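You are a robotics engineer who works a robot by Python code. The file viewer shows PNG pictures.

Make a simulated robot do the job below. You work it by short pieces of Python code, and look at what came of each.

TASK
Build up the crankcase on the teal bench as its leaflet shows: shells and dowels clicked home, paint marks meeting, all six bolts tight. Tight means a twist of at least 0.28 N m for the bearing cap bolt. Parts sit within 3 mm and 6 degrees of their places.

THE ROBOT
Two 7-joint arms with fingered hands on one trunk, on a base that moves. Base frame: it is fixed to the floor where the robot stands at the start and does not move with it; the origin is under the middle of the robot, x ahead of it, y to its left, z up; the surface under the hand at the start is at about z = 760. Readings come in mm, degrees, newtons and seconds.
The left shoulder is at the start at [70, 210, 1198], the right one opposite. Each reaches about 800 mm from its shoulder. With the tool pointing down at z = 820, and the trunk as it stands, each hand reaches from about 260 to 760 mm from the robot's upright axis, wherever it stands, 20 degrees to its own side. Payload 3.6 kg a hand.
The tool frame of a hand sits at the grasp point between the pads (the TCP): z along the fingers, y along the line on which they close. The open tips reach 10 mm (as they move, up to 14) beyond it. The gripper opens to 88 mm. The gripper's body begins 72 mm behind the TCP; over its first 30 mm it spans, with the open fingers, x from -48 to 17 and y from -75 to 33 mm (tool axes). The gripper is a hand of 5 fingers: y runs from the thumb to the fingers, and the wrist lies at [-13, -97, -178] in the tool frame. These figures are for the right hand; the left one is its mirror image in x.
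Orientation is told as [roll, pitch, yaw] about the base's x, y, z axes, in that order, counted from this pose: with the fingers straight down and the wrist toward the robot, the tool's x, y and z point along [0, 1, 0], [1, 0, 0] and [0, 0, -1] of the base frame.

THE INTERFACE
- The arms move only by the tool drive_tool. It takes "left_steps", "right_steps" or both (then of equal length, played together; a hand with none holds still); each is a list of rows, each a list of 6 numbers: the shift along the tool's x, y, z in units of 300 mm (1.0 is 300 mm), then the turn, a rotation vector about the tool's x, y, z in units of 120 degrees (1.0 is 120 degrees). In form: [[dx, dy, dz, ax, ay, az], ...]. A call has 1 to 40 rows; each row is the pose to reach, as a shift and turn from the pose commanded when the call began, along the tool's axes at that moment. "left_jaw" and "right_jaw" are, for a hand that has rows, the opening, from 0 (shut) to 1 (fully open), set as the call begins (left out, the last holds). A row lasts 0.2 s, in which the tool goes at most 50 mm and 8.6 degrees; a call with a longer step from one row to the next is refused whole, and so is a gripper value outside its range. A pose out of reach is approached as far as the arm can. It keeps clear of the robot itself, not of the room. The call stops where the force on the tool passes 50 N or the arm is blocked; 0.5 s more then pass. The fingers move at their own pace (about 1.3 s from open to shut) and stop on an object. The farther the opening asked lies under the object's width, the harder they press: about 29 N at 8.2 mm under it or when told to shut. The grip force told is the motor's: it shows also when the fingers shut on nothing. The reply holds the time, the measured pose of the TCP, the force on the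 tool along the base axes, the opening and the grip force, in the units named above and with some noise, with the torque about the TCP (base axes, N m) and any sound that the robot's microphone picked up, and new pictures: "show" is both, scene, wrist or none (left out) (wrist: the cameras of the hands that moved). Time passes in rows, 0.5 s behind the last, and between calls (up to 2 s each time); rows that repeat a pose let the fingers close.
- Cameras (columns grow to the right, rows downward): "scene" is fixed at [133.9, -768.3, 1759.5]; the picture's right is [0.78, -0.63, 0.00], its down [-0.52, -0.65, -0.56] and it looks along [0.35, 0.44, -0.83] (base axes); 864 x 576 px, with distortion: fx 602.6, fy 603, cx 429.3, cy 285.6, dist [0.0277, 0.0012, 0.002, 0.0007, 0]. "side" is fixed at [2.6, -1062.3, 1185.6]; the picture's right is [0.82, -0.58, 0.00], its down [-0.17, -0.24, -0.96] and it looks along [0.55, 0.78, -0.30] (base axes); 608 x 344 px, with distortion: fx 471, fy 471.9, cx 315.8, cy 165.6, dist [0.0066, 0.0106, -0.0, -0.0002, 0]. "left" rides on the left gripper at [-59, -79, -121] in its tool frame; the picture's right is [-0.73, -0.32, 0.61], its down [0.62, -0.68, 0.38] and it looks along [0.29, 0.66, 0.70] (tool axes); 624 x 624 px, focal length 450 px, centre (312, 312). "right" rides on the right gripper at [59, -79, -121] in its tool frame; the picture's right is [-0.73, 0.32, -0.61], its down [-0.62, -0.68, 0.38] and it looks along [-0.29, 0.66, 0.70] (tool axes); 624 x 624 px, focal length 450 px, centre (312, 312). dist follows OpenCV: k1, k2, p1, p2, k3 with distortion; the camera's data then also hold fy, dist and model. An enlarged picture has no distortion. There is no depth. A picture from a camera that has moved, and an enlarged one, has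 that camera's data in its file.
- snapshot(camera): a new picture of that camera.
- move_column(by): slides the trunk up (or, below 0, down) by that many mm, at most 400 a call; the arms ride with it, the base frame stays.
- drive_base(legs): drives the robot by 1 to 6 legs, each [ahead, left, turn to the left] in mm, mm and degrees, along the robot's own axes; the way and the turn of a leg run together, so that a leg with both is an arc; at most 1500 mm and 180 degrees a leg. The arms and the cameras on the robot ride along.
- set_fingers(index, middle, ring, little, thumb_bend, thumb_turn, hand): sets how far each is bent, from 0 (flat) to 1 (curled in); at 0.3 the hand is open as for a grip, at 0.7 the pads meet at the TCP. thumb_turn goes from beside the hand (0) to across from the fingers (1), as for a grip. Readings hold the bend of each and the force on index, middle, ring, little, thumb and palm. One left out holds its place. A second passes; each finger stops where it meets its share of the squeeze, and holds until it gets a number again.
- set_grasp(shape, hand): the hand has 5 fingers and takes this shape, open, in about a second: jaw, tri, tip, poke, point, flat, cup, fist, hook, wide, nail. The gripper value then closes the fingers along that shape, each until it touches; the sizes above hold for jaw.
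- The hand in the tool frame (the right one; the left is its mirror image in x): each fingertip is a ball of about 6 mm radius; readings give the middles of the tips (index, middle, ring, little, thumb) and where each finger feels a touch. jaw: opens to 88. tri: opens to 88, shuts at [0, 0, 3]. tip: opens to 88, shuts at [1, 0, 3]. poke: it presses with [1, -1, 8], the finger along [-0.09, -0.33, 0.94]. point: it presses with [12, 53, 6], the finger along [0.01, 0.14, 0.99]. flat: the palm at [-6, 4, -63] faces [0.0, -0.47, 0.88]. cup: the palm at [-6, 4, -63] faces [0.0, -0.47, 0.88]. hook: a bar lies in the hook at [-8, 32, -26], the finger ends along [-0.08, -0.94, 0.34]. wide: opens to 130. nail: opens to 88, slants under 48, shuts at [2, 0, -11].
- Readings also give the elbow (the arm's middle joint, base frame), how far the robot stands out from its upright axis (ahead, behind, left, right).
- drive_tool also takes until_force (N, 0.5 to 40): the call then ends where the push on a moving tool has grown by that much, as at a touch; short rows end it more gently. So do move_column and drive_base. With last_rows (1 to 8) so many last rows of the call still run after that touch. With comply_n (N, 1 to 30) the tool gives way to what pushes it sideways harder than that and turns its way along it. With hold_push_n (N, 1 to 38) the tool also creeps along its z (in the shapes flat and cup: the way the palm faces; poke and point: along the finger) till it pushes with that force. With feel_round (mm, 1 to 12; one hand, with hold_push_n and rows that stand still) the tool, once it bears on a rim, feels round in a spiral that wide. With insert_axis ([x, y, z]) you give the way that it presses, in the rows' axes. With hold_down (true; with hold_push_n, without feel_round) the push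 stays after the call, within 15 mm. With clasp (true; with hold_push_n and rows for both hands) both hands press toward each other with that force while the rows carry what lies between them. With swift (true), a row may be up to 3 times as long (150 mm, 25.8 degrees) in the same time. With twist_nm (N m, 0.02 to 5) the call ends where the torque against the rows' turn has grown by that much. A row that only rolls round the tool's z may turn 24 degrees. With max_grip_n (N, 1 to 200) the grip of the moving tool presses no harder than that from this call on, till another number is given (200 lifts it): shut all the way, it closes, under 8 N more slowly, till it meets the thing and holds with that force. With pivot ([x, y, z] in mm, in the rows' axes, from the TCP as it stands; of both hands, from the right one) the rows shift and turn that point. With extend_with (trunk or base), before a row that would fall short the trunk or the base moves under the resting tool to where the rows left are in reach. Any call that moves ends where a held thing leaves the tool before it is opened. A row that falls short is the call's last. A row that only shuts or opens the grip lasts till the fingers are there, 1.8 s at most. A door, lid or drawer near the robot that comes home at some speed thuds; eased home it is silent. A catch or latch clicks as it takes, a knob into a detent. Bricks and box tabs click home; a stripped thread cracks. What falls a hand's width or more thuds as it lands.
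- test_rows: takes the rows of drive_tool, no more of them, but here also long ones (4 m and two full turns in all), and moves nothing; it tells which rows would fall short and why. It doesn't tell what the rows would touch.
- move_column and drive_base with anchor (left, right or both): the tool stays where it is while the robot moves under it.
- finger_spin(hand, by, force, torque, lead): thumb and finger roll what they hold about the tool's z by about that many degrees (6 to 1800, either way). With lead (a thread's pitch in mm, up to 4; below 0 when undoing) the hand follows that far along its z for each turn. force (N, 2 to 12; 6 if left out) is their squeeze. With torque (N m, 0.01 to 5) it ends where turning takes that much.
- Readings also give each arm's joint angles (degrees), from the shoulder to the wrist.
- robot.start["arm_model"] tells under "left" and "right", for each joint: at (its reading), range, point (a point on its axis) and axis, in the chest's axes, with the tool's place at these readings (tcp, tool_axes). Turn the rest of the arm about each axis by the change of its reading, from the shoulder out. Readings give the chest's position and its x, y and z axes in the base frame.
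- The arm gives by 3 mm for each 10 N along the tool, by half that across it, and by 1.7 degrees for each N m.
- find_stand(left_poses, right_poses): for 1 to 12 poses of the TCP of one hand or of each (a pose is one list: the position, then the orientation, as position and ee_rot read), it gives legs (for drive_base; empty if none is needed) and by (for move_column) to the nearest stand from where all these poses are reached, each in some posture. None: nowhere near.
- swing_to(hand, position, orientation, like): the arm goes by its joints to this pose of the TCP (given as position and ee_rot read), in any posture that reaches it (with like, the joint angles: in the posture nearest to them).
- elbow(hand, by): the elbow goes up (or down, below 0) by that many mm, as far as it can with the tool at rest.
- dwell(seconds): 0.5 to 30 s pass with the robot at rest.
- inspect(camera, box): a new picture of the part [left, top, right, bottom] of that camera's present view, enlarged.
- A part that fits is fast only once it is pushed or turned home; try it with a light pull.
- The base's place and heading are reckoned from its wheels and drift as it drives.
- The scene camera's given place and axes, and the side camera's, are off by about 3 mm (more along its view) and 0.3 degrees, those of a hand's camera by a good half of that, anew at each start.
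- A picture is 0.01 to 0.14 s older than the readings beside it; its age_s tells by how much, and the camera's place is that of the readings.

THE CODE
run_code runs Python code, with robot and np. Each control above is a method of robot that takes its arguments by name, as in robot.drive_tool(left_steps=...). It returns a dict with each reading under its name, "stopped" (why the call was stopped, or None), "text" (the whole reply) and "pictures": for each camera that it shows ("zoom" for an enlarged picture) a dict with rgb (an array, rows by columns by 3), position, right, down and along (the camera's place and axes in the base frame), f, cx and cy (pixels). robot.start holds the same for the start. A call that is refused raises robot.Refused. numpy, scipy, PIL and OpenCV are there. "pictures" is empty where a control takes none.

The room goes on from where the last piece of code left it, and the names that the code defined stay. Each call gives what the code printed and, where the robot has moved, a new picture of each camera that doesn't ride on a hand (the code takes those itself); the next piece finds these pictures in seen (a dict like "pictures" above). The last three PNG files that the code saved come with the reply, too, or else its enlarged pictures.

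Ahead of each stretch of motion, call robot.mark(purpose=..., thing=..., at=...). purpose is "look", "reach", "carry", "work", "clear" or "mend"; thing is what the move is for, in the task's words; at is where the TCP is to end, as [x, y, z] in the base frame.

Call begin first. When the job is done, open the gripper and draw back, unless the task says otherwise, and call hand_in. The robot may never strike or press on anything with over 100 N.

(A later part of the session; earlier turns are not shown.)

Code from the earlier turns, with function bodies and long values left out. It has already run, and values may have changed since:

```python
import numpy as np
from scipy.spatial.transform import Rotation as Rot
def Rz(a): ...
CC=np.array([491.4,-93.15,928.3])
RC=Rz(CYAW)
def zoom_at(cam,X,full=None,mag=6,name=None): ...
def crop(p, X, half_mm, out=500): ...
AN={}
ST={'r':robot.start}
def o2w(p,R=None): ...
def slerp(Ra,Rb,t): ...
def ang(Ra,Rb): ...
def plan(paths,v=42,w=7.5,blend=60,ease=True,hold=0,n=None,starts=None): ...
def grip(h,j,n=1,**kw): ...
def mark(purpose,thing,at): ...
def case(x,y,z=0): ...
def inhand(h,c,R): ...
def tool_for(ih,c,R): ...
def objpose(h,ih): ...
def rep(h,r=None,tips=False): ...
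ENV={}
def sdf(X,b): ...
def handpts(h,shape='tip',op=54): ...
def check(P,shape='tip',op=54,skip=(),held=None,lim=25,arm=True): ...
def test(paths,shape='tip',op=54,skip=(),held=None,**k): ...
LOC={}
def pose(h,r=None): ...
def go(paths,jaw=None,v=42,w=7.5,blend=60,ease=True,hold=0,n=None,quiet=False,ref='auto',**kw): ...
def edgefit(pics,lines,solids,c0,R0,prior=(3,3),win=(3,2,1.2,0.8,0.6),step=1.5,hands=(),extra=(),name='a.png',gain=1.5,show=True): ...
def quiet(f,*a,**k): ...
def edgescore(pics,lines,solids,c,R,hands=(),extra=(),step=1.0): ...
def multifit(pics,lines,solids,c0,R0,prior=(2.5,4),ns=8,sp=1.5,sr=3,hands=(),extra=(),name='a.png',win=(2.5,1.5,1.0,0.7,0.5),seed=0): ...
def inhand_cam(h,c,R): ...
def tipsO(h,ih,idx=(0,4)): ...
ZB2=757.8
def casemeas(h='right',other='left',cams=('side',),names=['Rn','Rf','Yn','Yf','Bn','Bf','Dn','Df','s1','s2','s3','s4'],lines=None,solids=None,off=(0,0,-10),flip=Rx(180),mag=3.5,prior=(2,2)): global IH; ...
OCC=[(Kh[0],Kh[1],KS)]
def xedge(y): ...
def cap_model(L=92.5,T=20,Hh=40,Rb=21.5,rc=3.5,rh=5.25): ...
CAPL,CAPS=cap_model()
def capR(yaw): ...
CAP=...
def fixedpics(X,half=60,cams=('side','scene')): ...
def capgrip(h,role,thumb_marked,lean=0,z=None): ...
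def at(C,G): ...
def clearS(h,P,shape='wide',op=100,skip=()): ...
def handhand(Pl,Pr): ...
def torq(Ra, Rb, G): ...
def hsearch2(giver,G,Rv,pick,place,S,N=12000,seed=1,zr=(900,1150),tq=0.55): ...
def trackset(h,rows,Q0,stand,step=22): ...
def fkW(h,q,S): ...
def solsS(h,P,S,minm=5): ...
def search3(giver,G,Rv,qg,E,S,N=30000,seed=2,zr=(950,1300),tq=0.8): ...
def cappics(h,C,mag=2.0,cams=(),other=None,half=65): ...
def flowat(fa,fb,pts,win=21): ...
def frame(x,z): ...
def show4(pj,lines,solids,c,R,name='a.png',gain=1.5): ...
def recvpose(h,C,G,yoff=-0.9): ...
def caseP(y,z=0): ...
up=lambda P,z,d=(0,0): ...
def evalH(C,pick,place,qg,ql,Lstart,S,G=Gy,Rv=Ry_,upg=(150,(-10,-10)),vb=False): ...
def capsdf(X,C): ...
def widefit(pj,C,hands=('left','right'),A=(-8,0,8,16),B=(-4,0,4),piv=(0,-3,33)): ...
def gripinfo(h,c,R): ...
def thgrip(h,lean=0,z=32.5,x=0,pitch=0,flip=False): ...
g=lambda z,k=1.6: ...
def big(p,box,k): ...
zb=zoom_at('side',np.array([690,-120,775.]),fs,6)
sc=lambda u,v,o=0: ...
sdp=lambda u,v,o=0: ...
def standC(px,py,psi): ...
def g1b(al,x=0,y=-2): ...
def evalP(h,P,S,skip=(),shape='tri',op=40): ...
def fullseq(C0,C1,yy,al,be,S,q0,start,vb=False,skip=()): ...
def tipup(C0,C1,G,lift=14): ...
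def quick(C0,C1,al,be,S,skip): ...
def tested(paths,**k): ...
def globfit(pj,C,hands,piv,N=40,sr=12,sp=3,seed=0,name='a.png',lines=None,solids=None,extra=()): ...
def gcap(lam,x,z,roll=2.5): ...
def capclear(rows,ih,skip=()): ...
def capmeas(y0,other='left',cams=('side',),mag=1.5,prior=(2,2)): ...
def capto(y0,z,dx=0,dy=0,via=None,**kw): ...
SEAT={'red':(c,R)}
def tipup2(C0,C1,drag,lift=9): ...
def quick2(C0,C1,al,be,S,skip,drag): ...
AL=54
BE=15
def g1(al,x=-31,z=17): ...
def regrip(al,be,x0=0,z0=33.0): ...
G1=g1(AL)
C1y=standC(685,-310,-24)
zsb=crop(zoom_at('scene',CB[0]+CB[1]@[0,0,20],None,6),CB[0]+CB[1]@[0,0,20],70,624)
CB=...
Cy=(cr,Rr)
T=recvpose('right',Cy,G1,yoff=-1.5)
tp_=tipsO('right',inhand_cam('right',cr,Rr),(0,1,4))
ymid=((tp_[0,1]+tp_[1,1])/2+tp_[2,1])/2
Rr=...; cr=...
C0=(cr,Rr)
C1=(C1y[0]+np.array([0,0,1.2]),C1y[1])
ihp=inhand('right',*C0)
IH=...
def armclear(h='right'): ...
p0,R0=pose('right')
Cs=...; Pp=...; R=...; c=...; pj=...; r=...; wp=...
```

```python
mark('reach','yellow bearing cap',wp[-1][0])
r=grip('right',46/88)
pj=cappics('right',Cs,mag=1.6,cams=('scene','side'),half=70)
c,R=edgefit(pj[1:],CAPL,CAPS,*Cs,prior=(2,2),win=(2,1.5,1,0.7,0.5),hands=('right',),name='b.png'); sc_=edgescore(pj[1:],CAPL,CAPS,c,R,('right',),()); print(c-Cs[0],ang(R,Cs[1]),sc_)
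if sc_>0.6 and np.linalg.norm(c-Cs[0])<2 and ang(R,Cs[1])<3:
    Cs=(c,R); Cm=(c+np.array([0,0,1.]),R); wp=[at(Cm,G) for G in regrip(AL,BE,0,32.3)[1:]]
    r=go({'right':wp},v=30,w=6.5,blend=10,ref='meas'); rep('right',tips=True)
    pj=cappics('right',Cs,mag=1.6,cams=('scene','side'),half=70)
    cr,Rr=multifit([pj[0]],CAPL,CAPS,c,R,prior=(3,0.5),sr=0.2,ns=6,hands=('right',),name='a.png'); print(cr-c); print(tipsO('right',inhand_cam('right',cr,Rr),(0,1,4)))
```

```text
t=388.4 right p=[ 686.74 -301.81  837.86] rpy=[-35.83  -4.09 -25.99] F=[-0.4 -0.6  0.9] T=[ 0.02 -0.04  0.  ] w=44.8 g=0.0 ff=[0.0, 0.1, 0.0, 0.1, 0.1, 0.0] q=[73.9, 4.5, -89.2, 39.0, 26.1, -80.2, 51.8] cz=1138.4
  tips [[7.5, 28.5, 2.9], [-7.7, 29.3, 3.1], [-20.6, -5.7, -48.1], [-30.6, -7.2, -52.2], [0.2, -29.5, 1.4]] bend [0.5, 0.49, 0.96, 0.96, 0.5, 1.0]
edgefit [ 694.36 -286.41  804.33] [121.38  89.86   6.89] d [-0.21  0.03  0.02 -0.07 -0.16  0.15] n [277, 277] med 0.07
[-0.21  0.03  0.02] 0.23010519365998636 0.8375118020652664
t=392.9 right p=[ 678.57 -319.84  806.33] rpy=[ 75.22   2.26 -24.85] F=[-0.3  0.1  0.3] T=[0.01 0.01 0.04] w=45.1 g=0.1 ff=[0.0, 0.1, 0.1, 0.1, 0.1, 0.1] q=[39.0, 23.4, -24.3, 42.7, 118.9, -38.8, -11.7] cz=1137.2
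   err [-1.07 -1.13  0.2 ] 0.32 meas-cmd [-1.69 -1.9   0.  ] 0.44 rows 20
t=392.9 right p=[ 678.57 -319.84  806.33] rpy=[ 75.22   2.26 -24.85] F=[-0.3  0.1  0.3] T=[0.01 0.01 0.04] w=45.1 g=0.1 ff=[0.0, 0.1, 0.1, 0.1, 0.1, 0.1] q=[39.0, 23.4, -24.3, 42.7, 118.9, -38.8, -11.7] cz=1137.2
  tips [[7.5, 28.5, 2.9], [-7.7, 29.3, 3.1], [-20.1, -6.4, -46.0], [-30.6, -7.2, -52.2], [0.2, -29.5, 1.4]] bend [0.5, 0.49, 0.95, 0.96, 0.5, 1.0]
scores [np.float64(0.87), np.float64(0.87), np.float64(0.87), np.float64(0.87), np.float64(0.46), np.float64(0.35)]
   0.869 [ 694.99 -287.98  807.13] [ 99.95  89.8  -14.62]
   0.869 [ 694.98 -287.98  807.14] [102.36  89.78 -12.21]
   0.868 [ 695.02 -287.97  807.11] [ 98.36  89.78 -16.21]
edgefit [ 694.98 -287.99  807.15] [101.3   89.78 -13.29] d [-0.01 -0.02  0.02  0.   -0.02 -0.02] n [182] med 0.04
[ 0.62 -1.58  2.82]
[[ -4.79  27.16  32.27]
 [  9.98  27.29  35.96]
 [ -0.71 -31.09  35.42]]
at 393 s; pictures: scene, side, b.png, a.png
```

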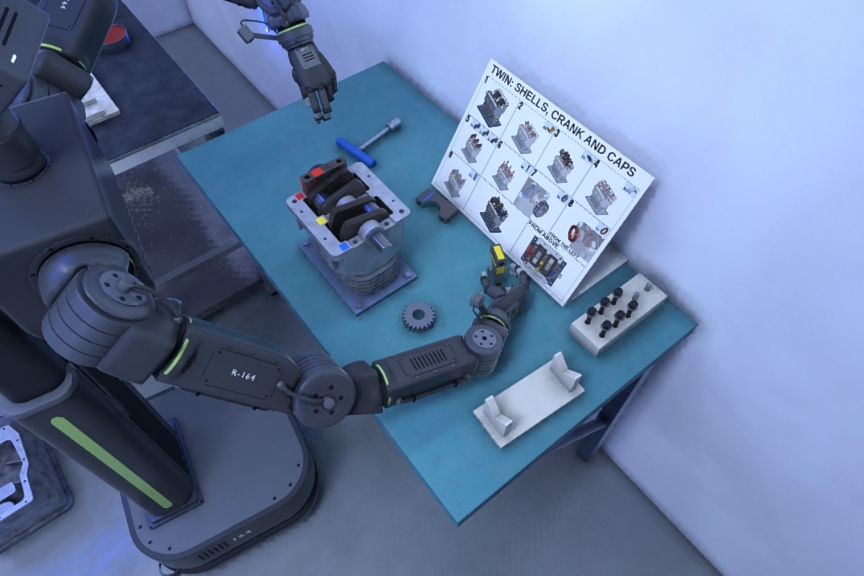

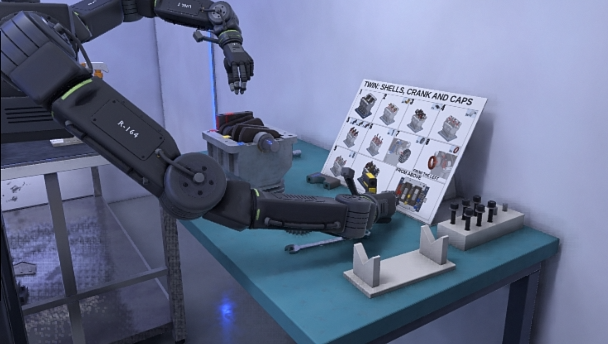

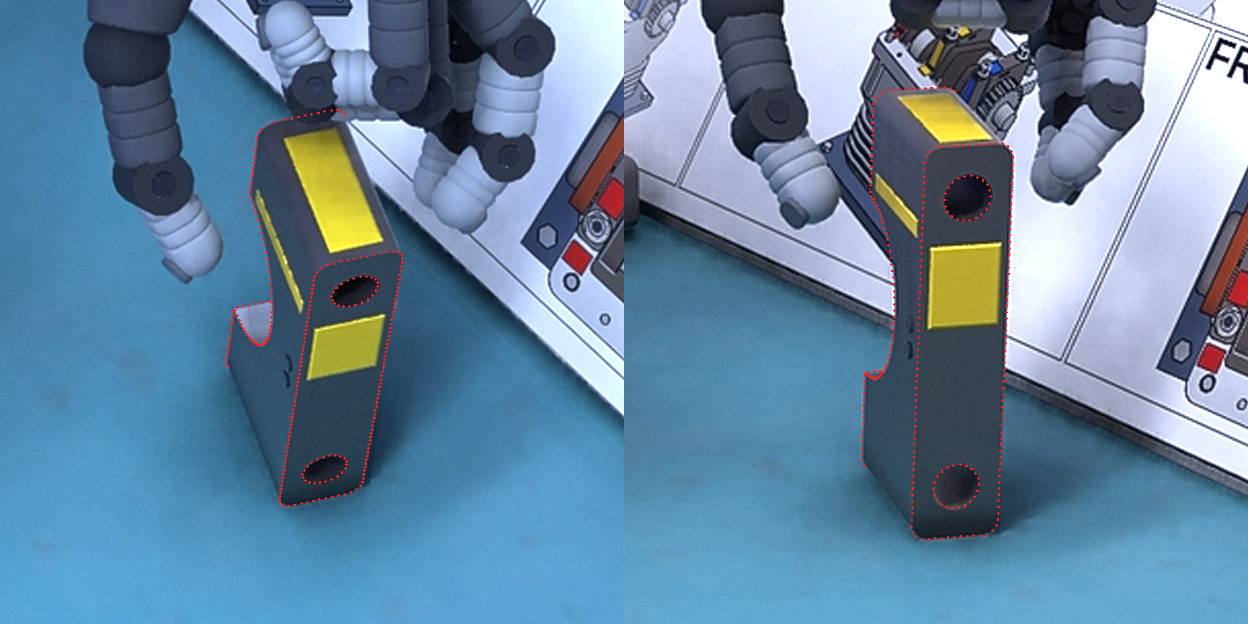

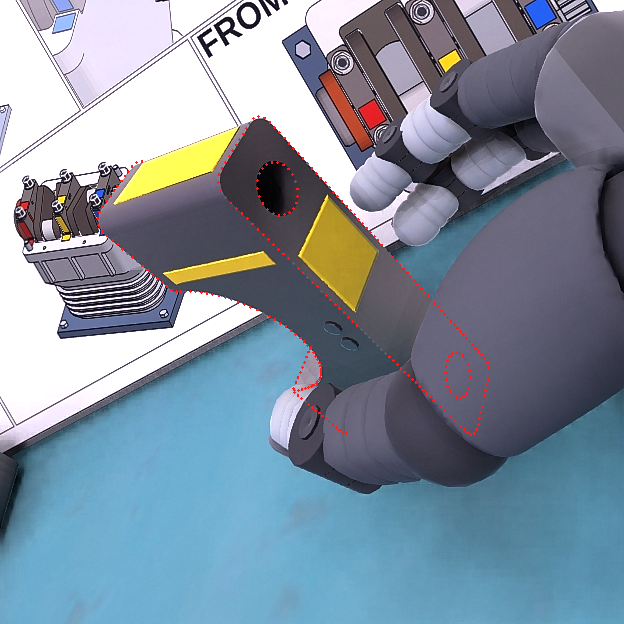

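```python
Ch_=(cr,Rr); G2=gcap(-BE,0,31.6); T=recvpose('right',Ch_,G2,yoff=-1.8); p0,R0=pose('right'); print(T[0]-p0,ang(T[1],R0))
r=go({'right':[T]},jaw={'right':0.05},n=2,hold=5,ref='meas',max_grip_n=14); rep('right',tips=True)
pj=cappics('right',Cs,mag=1.6,cams=('scene','side'),half=70)
cr,Rr=multifit([pj[0]],CAPL,CAPS,*Ch_,prior=(3,3,3,0.6,0.6,3),sr=0.5,ns=6,hands=('right',),name='a.png'); print(cr-Ch_[0],np.degrees(Rot.from_matrix(Ch_[1].T@Rr).as_rotvec())); IH=gripinfo('right',cr,Rr)
ihp=inhand('right',cr,Rr); p0,R0=pose('right')
Th=tool_for(ihp,case(0,0,38),RC); Tm=tool_for(ihp,case(40,-150,46),Rz(-15)@RC); Tm2=tool_for(ihp,case(0,-45,52),RC)
wp=[(p0+[-2,-2,16],R0),(np.array([620,-320,885.]),slerp(R0,Th[1],0.45)),Tm,Tm2,Th]
Pp=test({'right':wp},'tri',24,v=32,w=6,blend=35); print(capclear(Pp['right'][2:],ihp),capclear(Pp['right'][2:-3],ihp,skip=('bench',)),handhand(pose('left'),Th))
```

```text
[3.97 0.49 1.24] 0.540242507792668
t=394.6 right p=[ 681.57 -318.84  807.33] rpy=[ 75.21   2.3  -25.25] F=[ 0.   0.2 -1.1] T=[ 0.01  0.   -0.02] w=16.9 g=13.8 ff=[5.8, 5.5, 0.1, 0.1, 11.8, 0.0] q=[39.6, 23.0, -24.3, 42.1, 118.6, -38.2, -11.5] cz=1137.3
   err [-0.97  0.51 -0.24] 0.29 meas-cmd [-2.44 -0.56 -0.32] 0.58 rows 7
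t=394.6 right p=[ 681.57 -318.84  807.33] rpy=[ 75.21   2.3  -25.25] F=[ 0.   0.2 -1.1] T=[ 0.01  0.   -0.02] w=16.9 g=13.8 ff=[5.8, 5.5, 0.1, 0.1, 11.8, 0.0] q=[39.6, 23.0, -24.3, 42.1, 118.6, -38.2, -11.5] cz=1137.3
  tips [[6.9, 11.9, 2.4], [-7.6, 13.2, 3.1], [-20.7, -6.0, -52.9], [-30.9, -6.0, -57.1], [0.3, -14.8, 1.6]] bend [0.65, 0.64, 1.0, 1.0, 0.61, 1.0]
scores [np.float64(0.88), np.float64(0.88), np.float64(0.88), np.float64(0.59), np.float64(0.58), np.float64(0.44)]
   0.877 [ 694.88 -288.26  806.52] [-92.79  88.32 154.95]
   0.877 [ 694.88 -288.26  806.52] [-92.69  88.31 155.04]
   0.877 [ 694.9  -288.25  806.51] [-92.57  88.31 155.16]
edgefit [ 694.88 -288.26  806.52] [-92.82  88.32 154.91] d [-0.01 -0.01  0.    0.    0.    0.  ] n [159] med 0.05
[-0.1  -0.27 -0.62] [-2.33  0.01 -1.9 ]
right tips [[-6.4, 11.2, 30.3], [7.8, 12.2, 33.3], [6.0, -9.8, 89.8], [-0.6, -15.6, 31.4]] 
    touch [[-5.6, 8.9, 30.3], [7.7, 7.8, 33.2], None, None, [-0.9, -11.9, 32.0]] [5.8, 5.5, 0.1, 0.1, 11.8, 0.0] 
    ih [ 8.07 -0.78 32.77] [177.3  -14.68 179.25]
28 rows: ['every row is in reach']
right hand clearance {'bench': (23.2, 0, (-38, 27, -33)), 'v1': (23.1, 1, (-13, -97, -178)), 'ring': (22.3, 0, (-13, -48, -113))} 
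   arm (min,max over elbow, row) {} 
   margins [42, 43, 44, 43, 40, 38, 35, 33, 32, 31, 31, 31, 33, 34, 36, 37, 37, 37, 37, 36, 35, 35, 35, 35, 33, 33, 33, 33]
(4.0, 'crankin', 25) (16.1, 'crankin', 22) 61.56142324057808
at 395 s; pictures: scene, side, a.png
```

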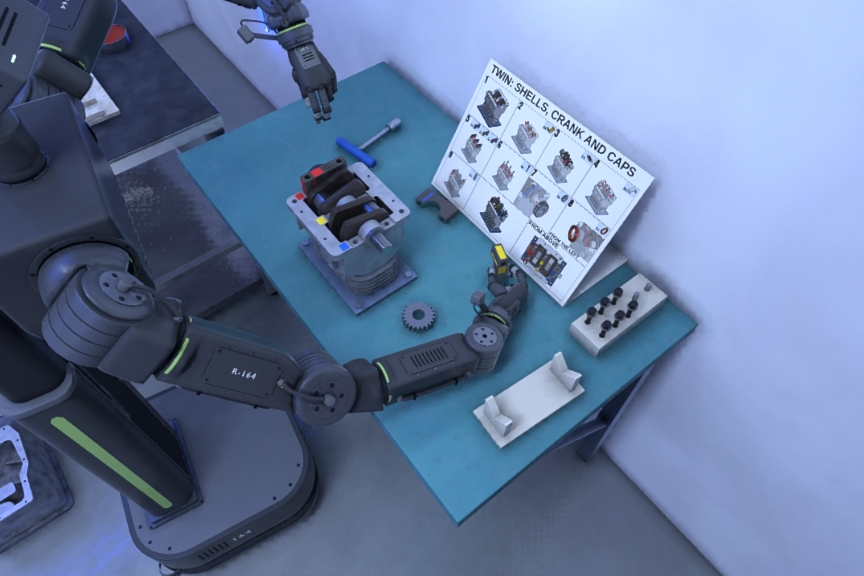

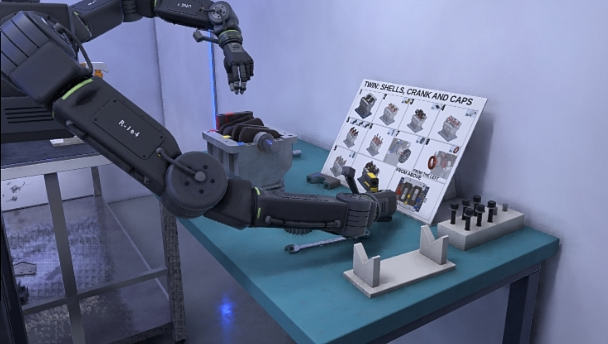

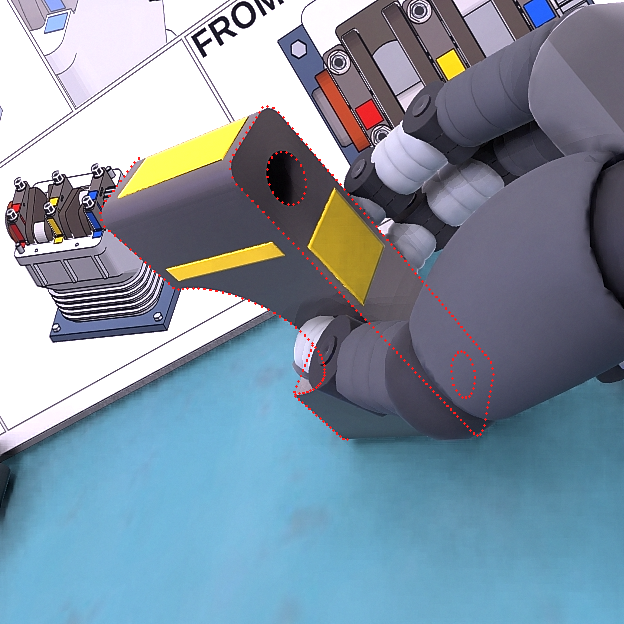

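```python
Th=tool_for(ihp,case(0,0,41),RC); wp[-1]=Th
mark('carry','yellow bearing cap',Th[0])
r=go({'right':wp},v=32,w=6,blend=35,ref='meas'); rep('right',tips=True); IH=ihp
OCC0=list(OCC); OCC=OCC0+[(SEAT['red'][0],SEAT['red'][1],CAPS)]
pj,c,R=capmeas(0,cams=(),prior=(3,4))
```

```text
t=400.8 right p=[493.18 -93.2  999.95] rpy=[-14.92  -2.71  88.01] F=[-0.2 -0.6 -2.8] T=[0.   0.01 0.02] w=16.1 g=14.2 ff=[6.2, 5.7, 0.0, 0.0, 12.0, 0.1] q=[73.5, 36.2, -63.8, 111.0, 89.7, -68.1, -32.5] cz=1139.2
   err [ 1.64  1.08 -2.6 ] 0.39 meas-cmd [-0.18 -0.51 -1.83] 0.15 rows 28
t=400.8 right p=[493.18 -93.2  999.95] rpy=[-14.92  -2.71  88.01] F=[-0.2 -0.6 -2.8] T=[0.   0.01 0.02] w=16.1 g=14.2 ff=[6.2, 5.7, 0.0, 0.0, 12.0, 0.1] q=[73.5, 36.2, -63.8, 111.0, 89.7, -68.1, -32.5] cz=1139.2
  tips [[6.9, 11.9, 2.4], [-7.1, 12.7, 2.4], [-21.6, -3.1, -55.3], [-30.9, -4.7, -60.2], [-1.1, -15.5, 1.2]] bend [0.65, 0.64, 1.0, 1.0, 0.61, 1.0]
right ['Dn', 's1', 's4']
localize right [ 1.66  0.56 -0.21  0.01 -0.02  0.01] res [0.02 0.02 0.01]
left ['Dn', 's1', 's2', 's4']
localize left [ 0.83  1.51 -1.33  0.03 -0.09 -0.08] res [0.03 0.01 0.04 0.02]
scores [np.float64(0.51), np.float64(0.41), np.float64(0.41), np.float64(0.4), np.float64(0.39)]
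   0.508 [496.89 -92.79 967.29] [-0.58 -2.72 -1.62]
   0.411 [495.03 -93.81 966.14] [-3.46 -2.11  0.77]
   0.407 [496.77 -92.55 966.86] [-0.22 -0.91 -0.76]
edgefit [496.92 -92.77 967.26] [-0.6  -2.77 -1.67] d [ 0.03  0.02 -0.03 -0.02 -0.05 -0.05] n [81, 127] med 0.15
in case [ 4.52  0.86 39.05] [-0.6  -2.77 -0.51]
TIPC in part [ 0.64 -1.05 29.32] tips in case [[ -2.95  12.57  67.93]
 [  4.06 -15.06  69.88]] [-14.95  -2.66  87.98]
OFFSET [ 4.52  0.86 39.05] [-0.6  -2.77 -0.51]
at 401 s; pictures: scene, side, _t.png, a.png
```

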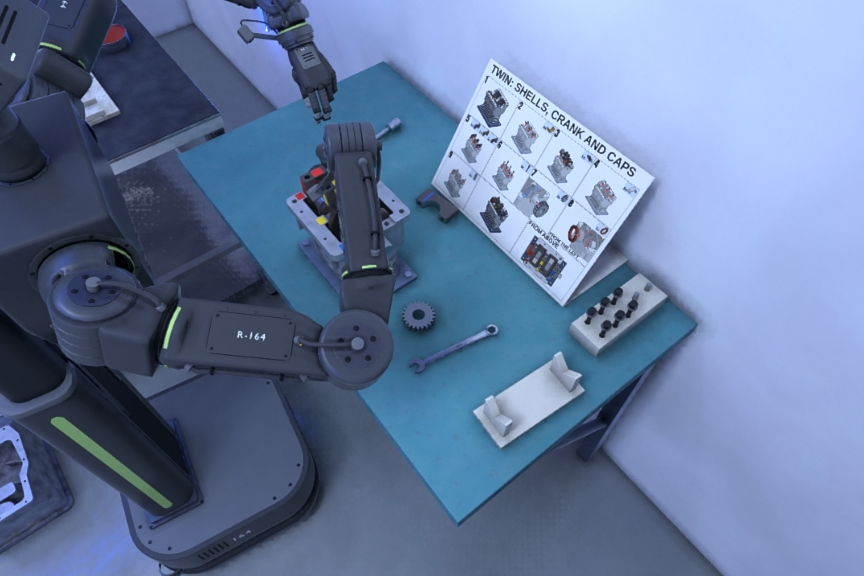

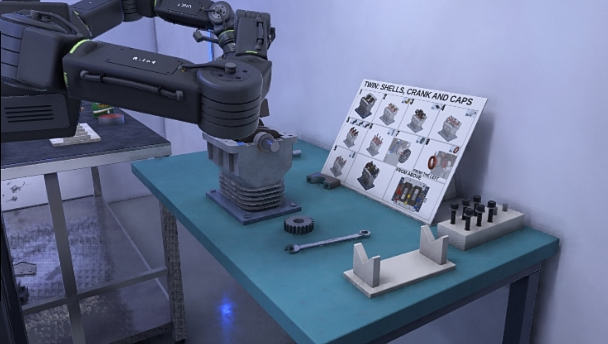

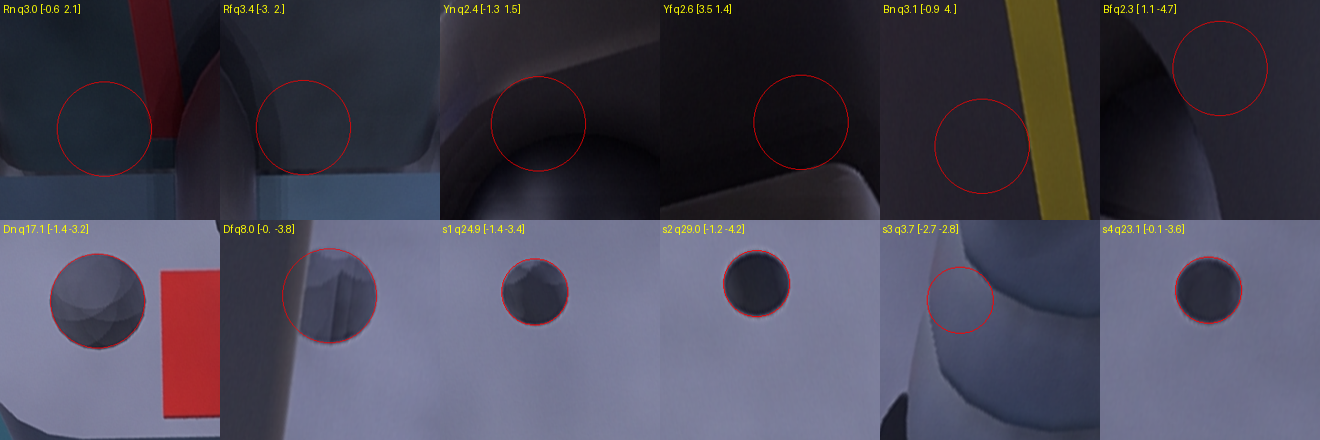

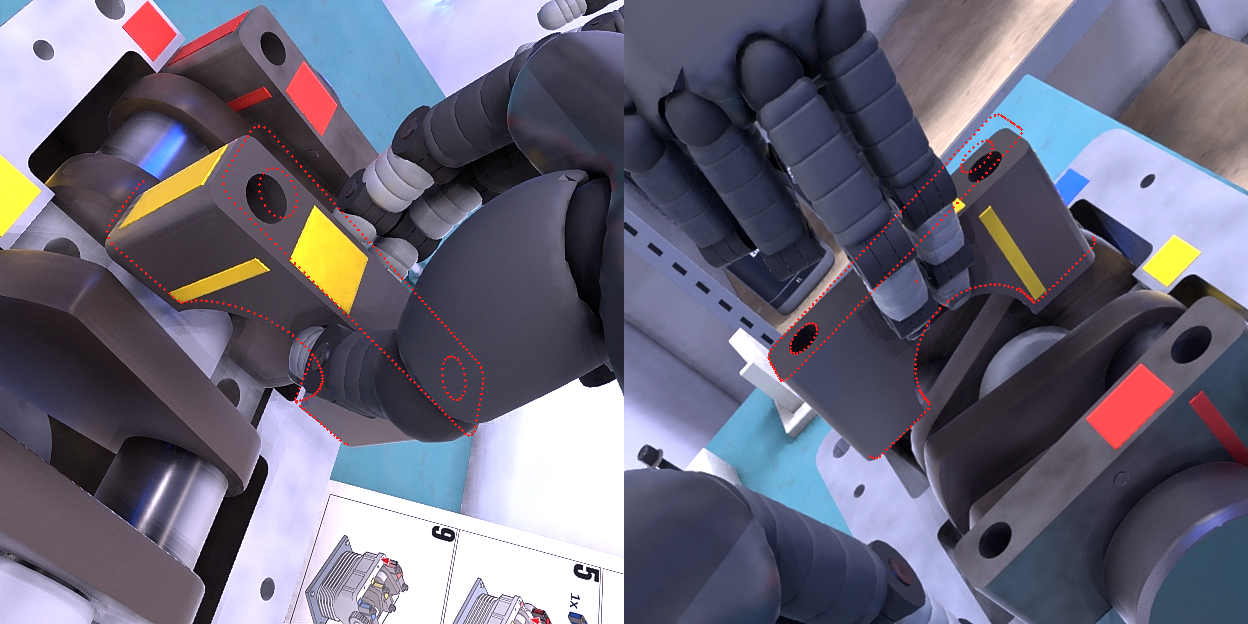

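```python
def capmeas(y0,other='left',cams=(),mag=1.5,prior=(2,2),names=('Dn','Df','s1','s2','s3','s4','Yn','Yf','Bn','Bf')):
    global IH
    pj,c,R=quiet(casemeas,'right',other,cams,names=list(names),lines=CAPL,solids=CAPS,off=(0,0,20),flip=np.eye(3),mag=mag,prior=prior)
    s=edgescore(pj,CAPL,CAPS,c,R,('right',),OCC)
    if s<0.75:
        c,R=quiet(globfit,pj,(c,R),('right',),(0,0,31),N=24,sr=2.5,sp=1.2,extra=OCC); s=edgescore(pj,CAPL,CAPS,c,R,('right',),OCC); IH=inhand('right',c,R)
    d=(c-case(0,y0,0))@RC; e=Rot.from_matrix(RC.T@R).as_euler('xyz',degrees=True)
    print('score',round(s,2),'OFFSET',d,e,'tips in case',((pose('right')[0]+np.array(ST['r']['right_fingertips'])[[0,1,4]]@pose('right')[1].T-CC)@RC).round(1).tolist(),{h:LOC[h][2] for h in LOC if LOC[h][0]==ST['r']['clock']}); return pj,c,R
pj,c,R=capmeas(0)
```

```text
score 0.89 OFFSET [ 6.78  0.53 37.49] [-1.   -5.88 -0.16] tips in case [[-2.9, 12.6, 67.9], [10.6, 13.0, 71.6], [4.1, -15.0, 69.9]] {'left': array([ 0.83,  1.51, -1.33]), 'right': array([ 1.68,  0.57, -0.23])}
at 401 s; pictures: _t.png, a.png
```

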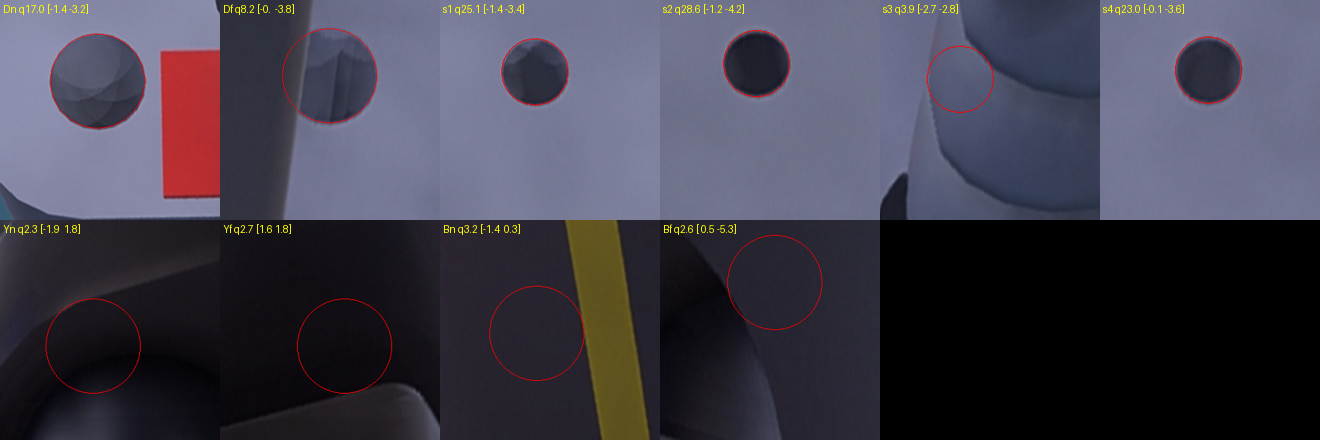

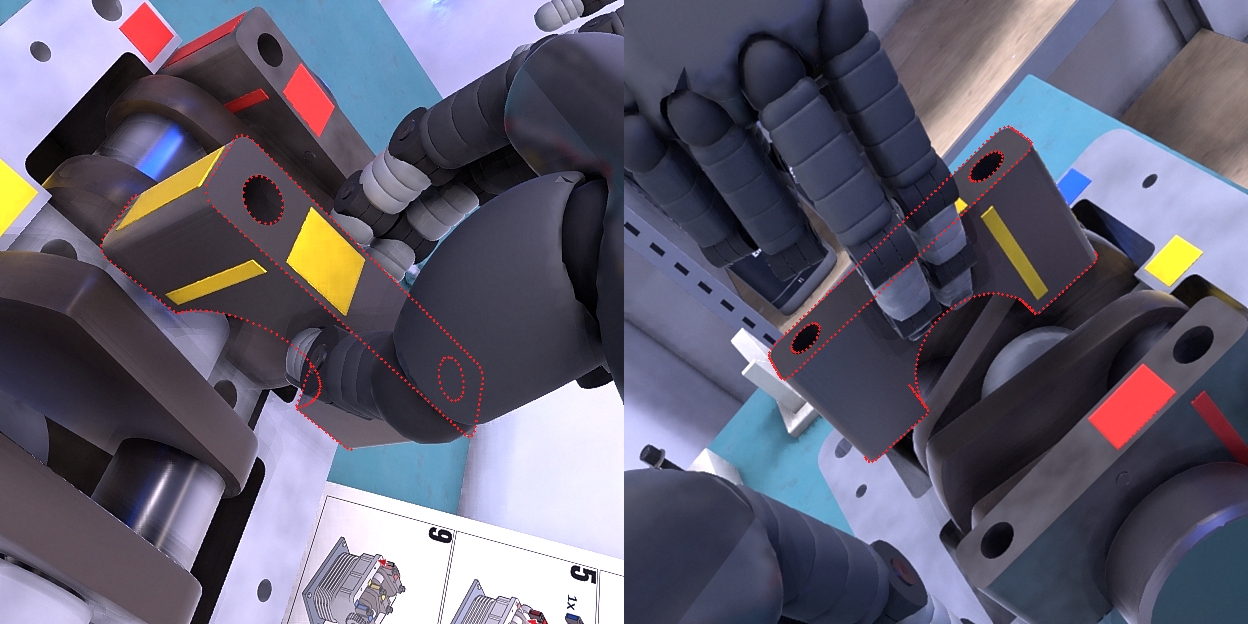

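```python
r=capto(0,26,via=36,v=6,w=2.5,blend=2)
pj,c,R=capmeas(0)
```

```text
t=402.4 right p=[488.95 -94.28 989.48] rpy=[-9.17 -3.43 87.76] F=[ 0.4  0.5 -3.7] T=[ 0.03 -0.02  0.  ] w=16.1 g=14.3 ff=[6.2, 5.7, 0.0, 0.0, 12.0, 0.0] q=[75.8, 36.6, -67.6, 107.9, 96.3, -67.2, -33.3] cz=1138.3
   err [-3.07 -0.02  1.1 ] 0.21 meas-cmd [-1.07 -0.55 -1.03] 0.43 rows 6
score 0.9 OFFSET [-0.67 -0.45 27.75] [-0.18 -0.35  0.55] tips in case [[-7.6, 11.1, 59.2], [6.2, 11.5, 61.4], [-0.5, -16.5, 60.0]] {'left': array([ 0.75,  1.53, -1.34]), 'right': array([1.7 , 0.25, 0.35])}
at 402 s; pictures: scene, side, _t.png, a.png
```

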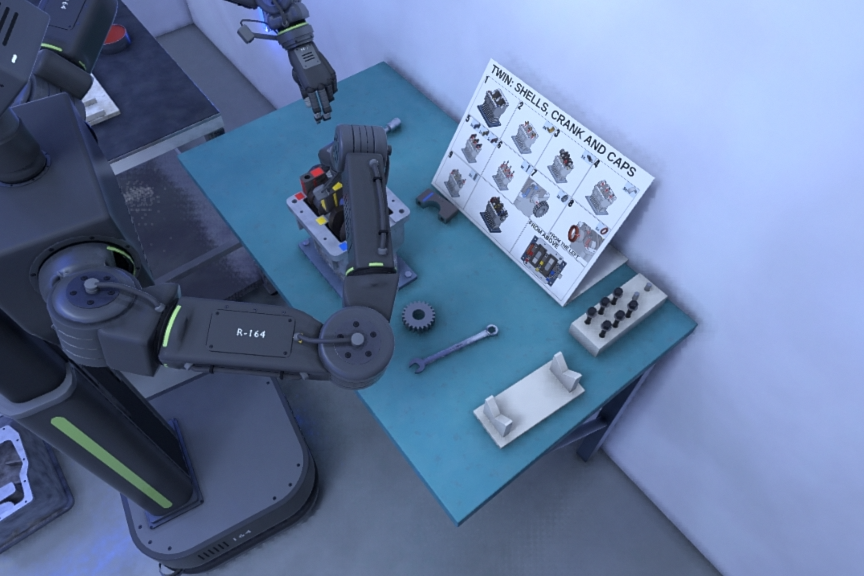

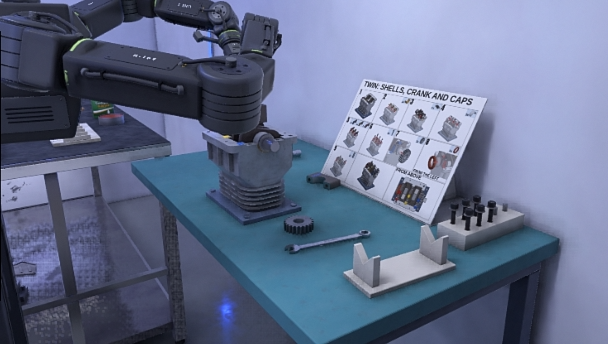

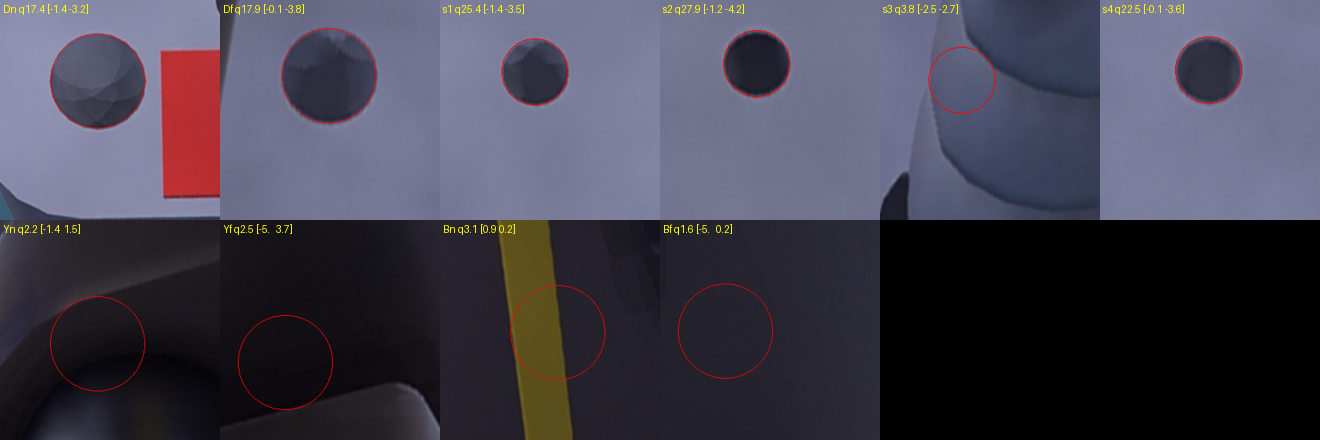

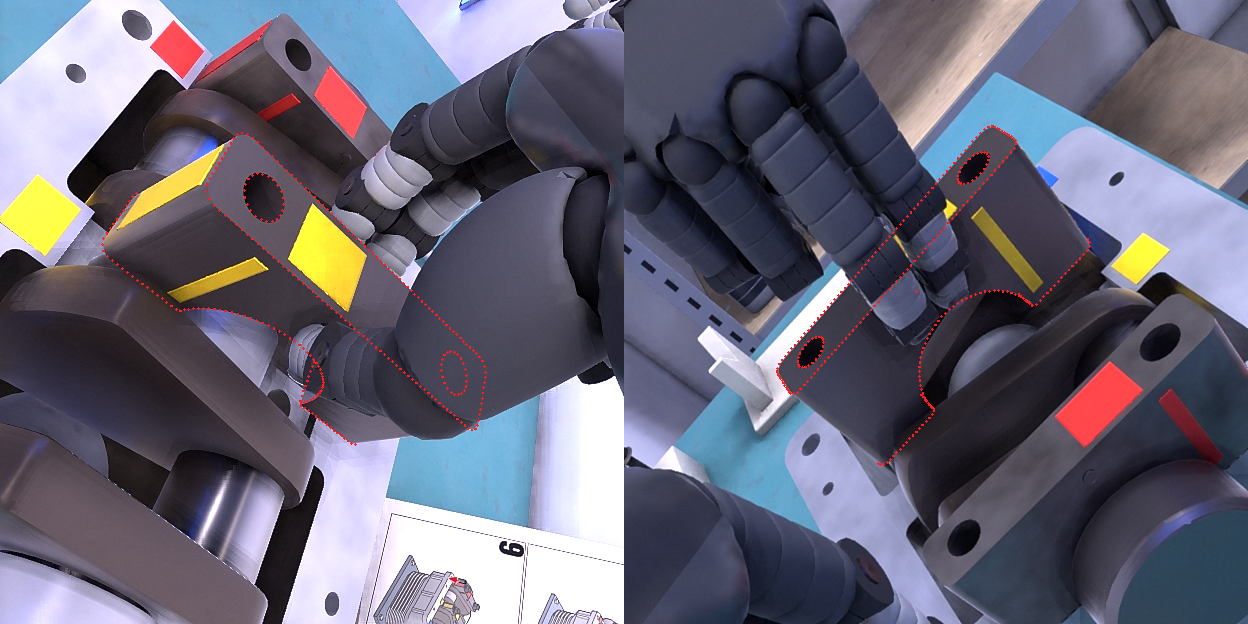

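```python
r=capto(0,5.7,via=24,v=7,w=2,blend=2)
pj,c,R=capmeas(0)
def centred(y0,c,R,lim=(0.55,0.55,0.8)):
    d=(c-case(0,y0,0))@RC; e=Rot.from_matrix(RC.T@R).as_euler('xyz',degrees=True); return abs(d[0])<lim[0] and abs(d[1])<lim[1] and abs(e[2])<lim[2] and abs(e[0])<1.2 and abs(e[1])<1
if centred(0,c,R):
    mark('clear','yellow bearing cap',pose('right')[0]); r=grip('right',30/88)
    IH=inhand('right',case(0,0,0.3),RC); pj,c,R=capmeas(0)
```

```text
t=403.9 right p=[490.19 -94.5  968.52] rpy=[-8.44 -3.79 87.2 ] F=[-0.1  0.4 -2.8] T=[-0.04 -0.03 -0.01] w=16.1 g=13.7 ff=[5.8, 5.2, 0.0, 0.0, 12.4, 0.1] q=[73.3, 36.7, -68.5, 107.6, 94.6, -65.4, -34.1] cz=1138.3
   err [-1.59 -0.23  0.45] 0.38 meas-cmd [-0.61 -1.18  0.06] 0.19 rows 6
score 0.89 OFFSET [-0.07  0.43  5.59] [ 0.18 -0.19 -1.39] tips in case [[-6.4, 11.8, 37.3], [7.5, 12.1, 39.4], [-0.5, -15.6, 36.5]] {'left': array([ 0.76,  1.49, -1.33]), 'right': array([ 2.7 ,  0.86, -0.03])}
at 404 s; pictures: scene, side, _t.png, a.png
```

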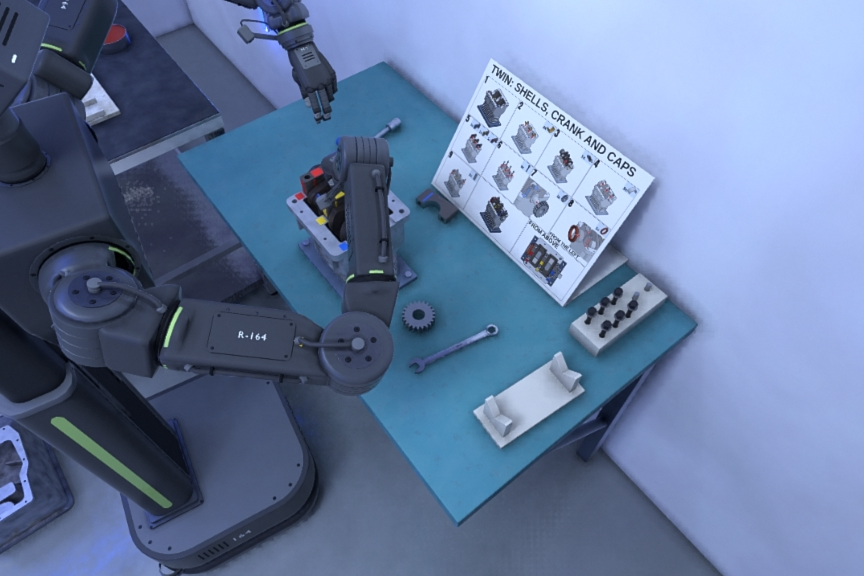

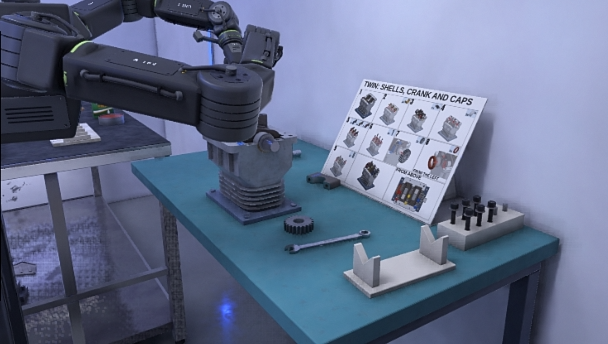

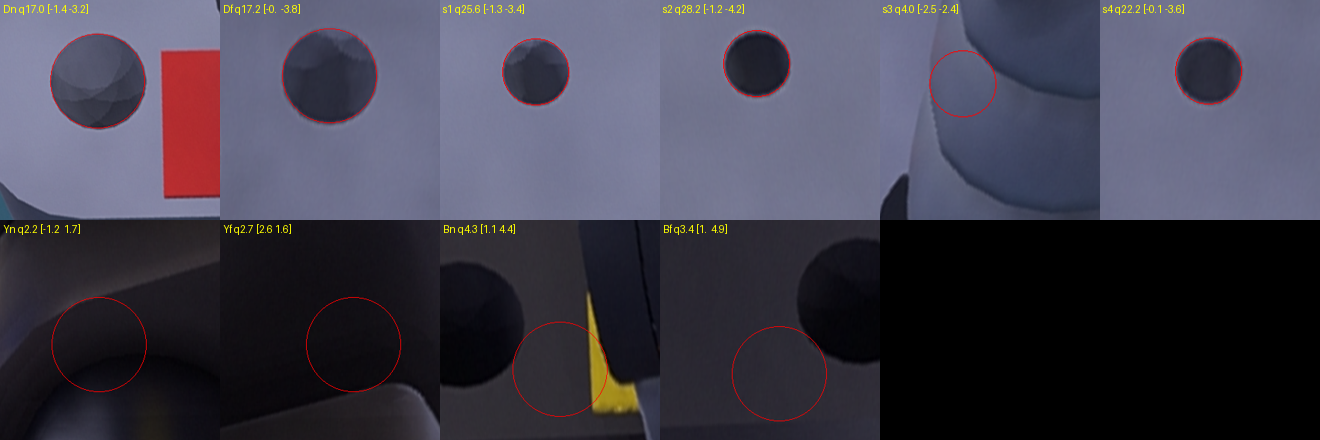

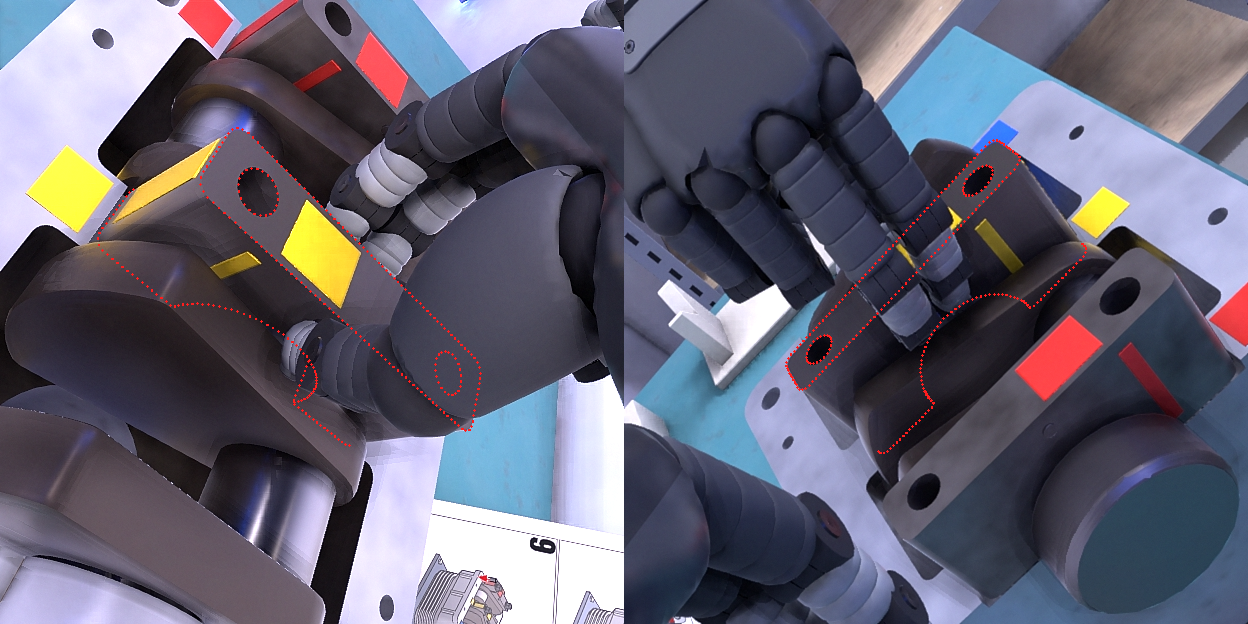

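```python
p0,R0=pose('right'); r=go({'right':[(p0+RC@np.array([0,-0.2,0.8]),Rz(1.0)@R0)]},n=2,ref='meas')
pj,c,R=capmeas(0)
if centred(0,c,R,(0.65,0.7,0.9)):
    mark('clear','yellow bearing cap',pose('right')[0]); r=grip('right',30/88)
    IH=inhand('right',case(0,0,0.3),RC); pj,c,R=capmeas(0)
```

```text
t=404.6 right p=[490.28 -94.43 968.59] rpy=[-8.38 -3.86 88.27] F=[-0.1 -0.9 -3.1] T=[-0.02  0.04 -0.02] w=16.1 g=14.1 ff=[5.8, 5.1, 0.0, 0.1, 11.4, 0.0] q=[73.3, 36.5, -68.3, 107.0, 95.4, -65.9, -35.5] cz=1138.3
   err [-1.79 -0.23 -0.31] 0.22 meas-cmd [-0.52 -0.92 -0.67] 0.17 rows 2
score 0.9 OFFSET [-0.28  0.13  5.64] [ 0.14 -0.15 -0.37] tips in case [[-6.8, 11.4, 37.4], [7.1, 11.9, 39.5], [-0.4, -15.9, 36.5]] {'left': array([ 0.7 ,  1.43, -1.3 ]), 'right': array([2.15, 0.26, 0.09])}
t=407.1 right p=[489.99 -93.52 968.69] rpy=[-8.46 -3.78 88.35] F=[ 0.4 -0.2  2.3] T=[-0.09 -0.03  0.01] w=27.6 g=0.0 ff=[0.0, 0.1, 0.1, 0.0, 2.8, 0.0] q=[73.3, 36.4, -68.3, 107.0, 95.5, -66.1, -35.6] cz=1138.4
  tips [[6.8, 21.2, 3.7], [-7.1, 20.4, 4.6], [-21.0, -5.7, -46.4], [-30.6, -7.1, -51.5], [-0.2, -22.5, 3.3]] bend [0.56, 0.57, 0.95, 0.97, 0.59, 1.0]
   >> heard: snap
score 0.93 OFFSET [-0.08 -0.2   0.18] [-0.01 -0.08  0.2 ] tips in case [[-6.7, 21.1, 37.5], [7.2, 20.1, 38.6], [-0.2, -22.6, 36.1]] {'left': array([ 0.76,  1.48, -1.27]), 'right': array([ 2.07, -0.59,  0.89])}
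at 407 s; pictures: scene, side, _t.png, a.png
```

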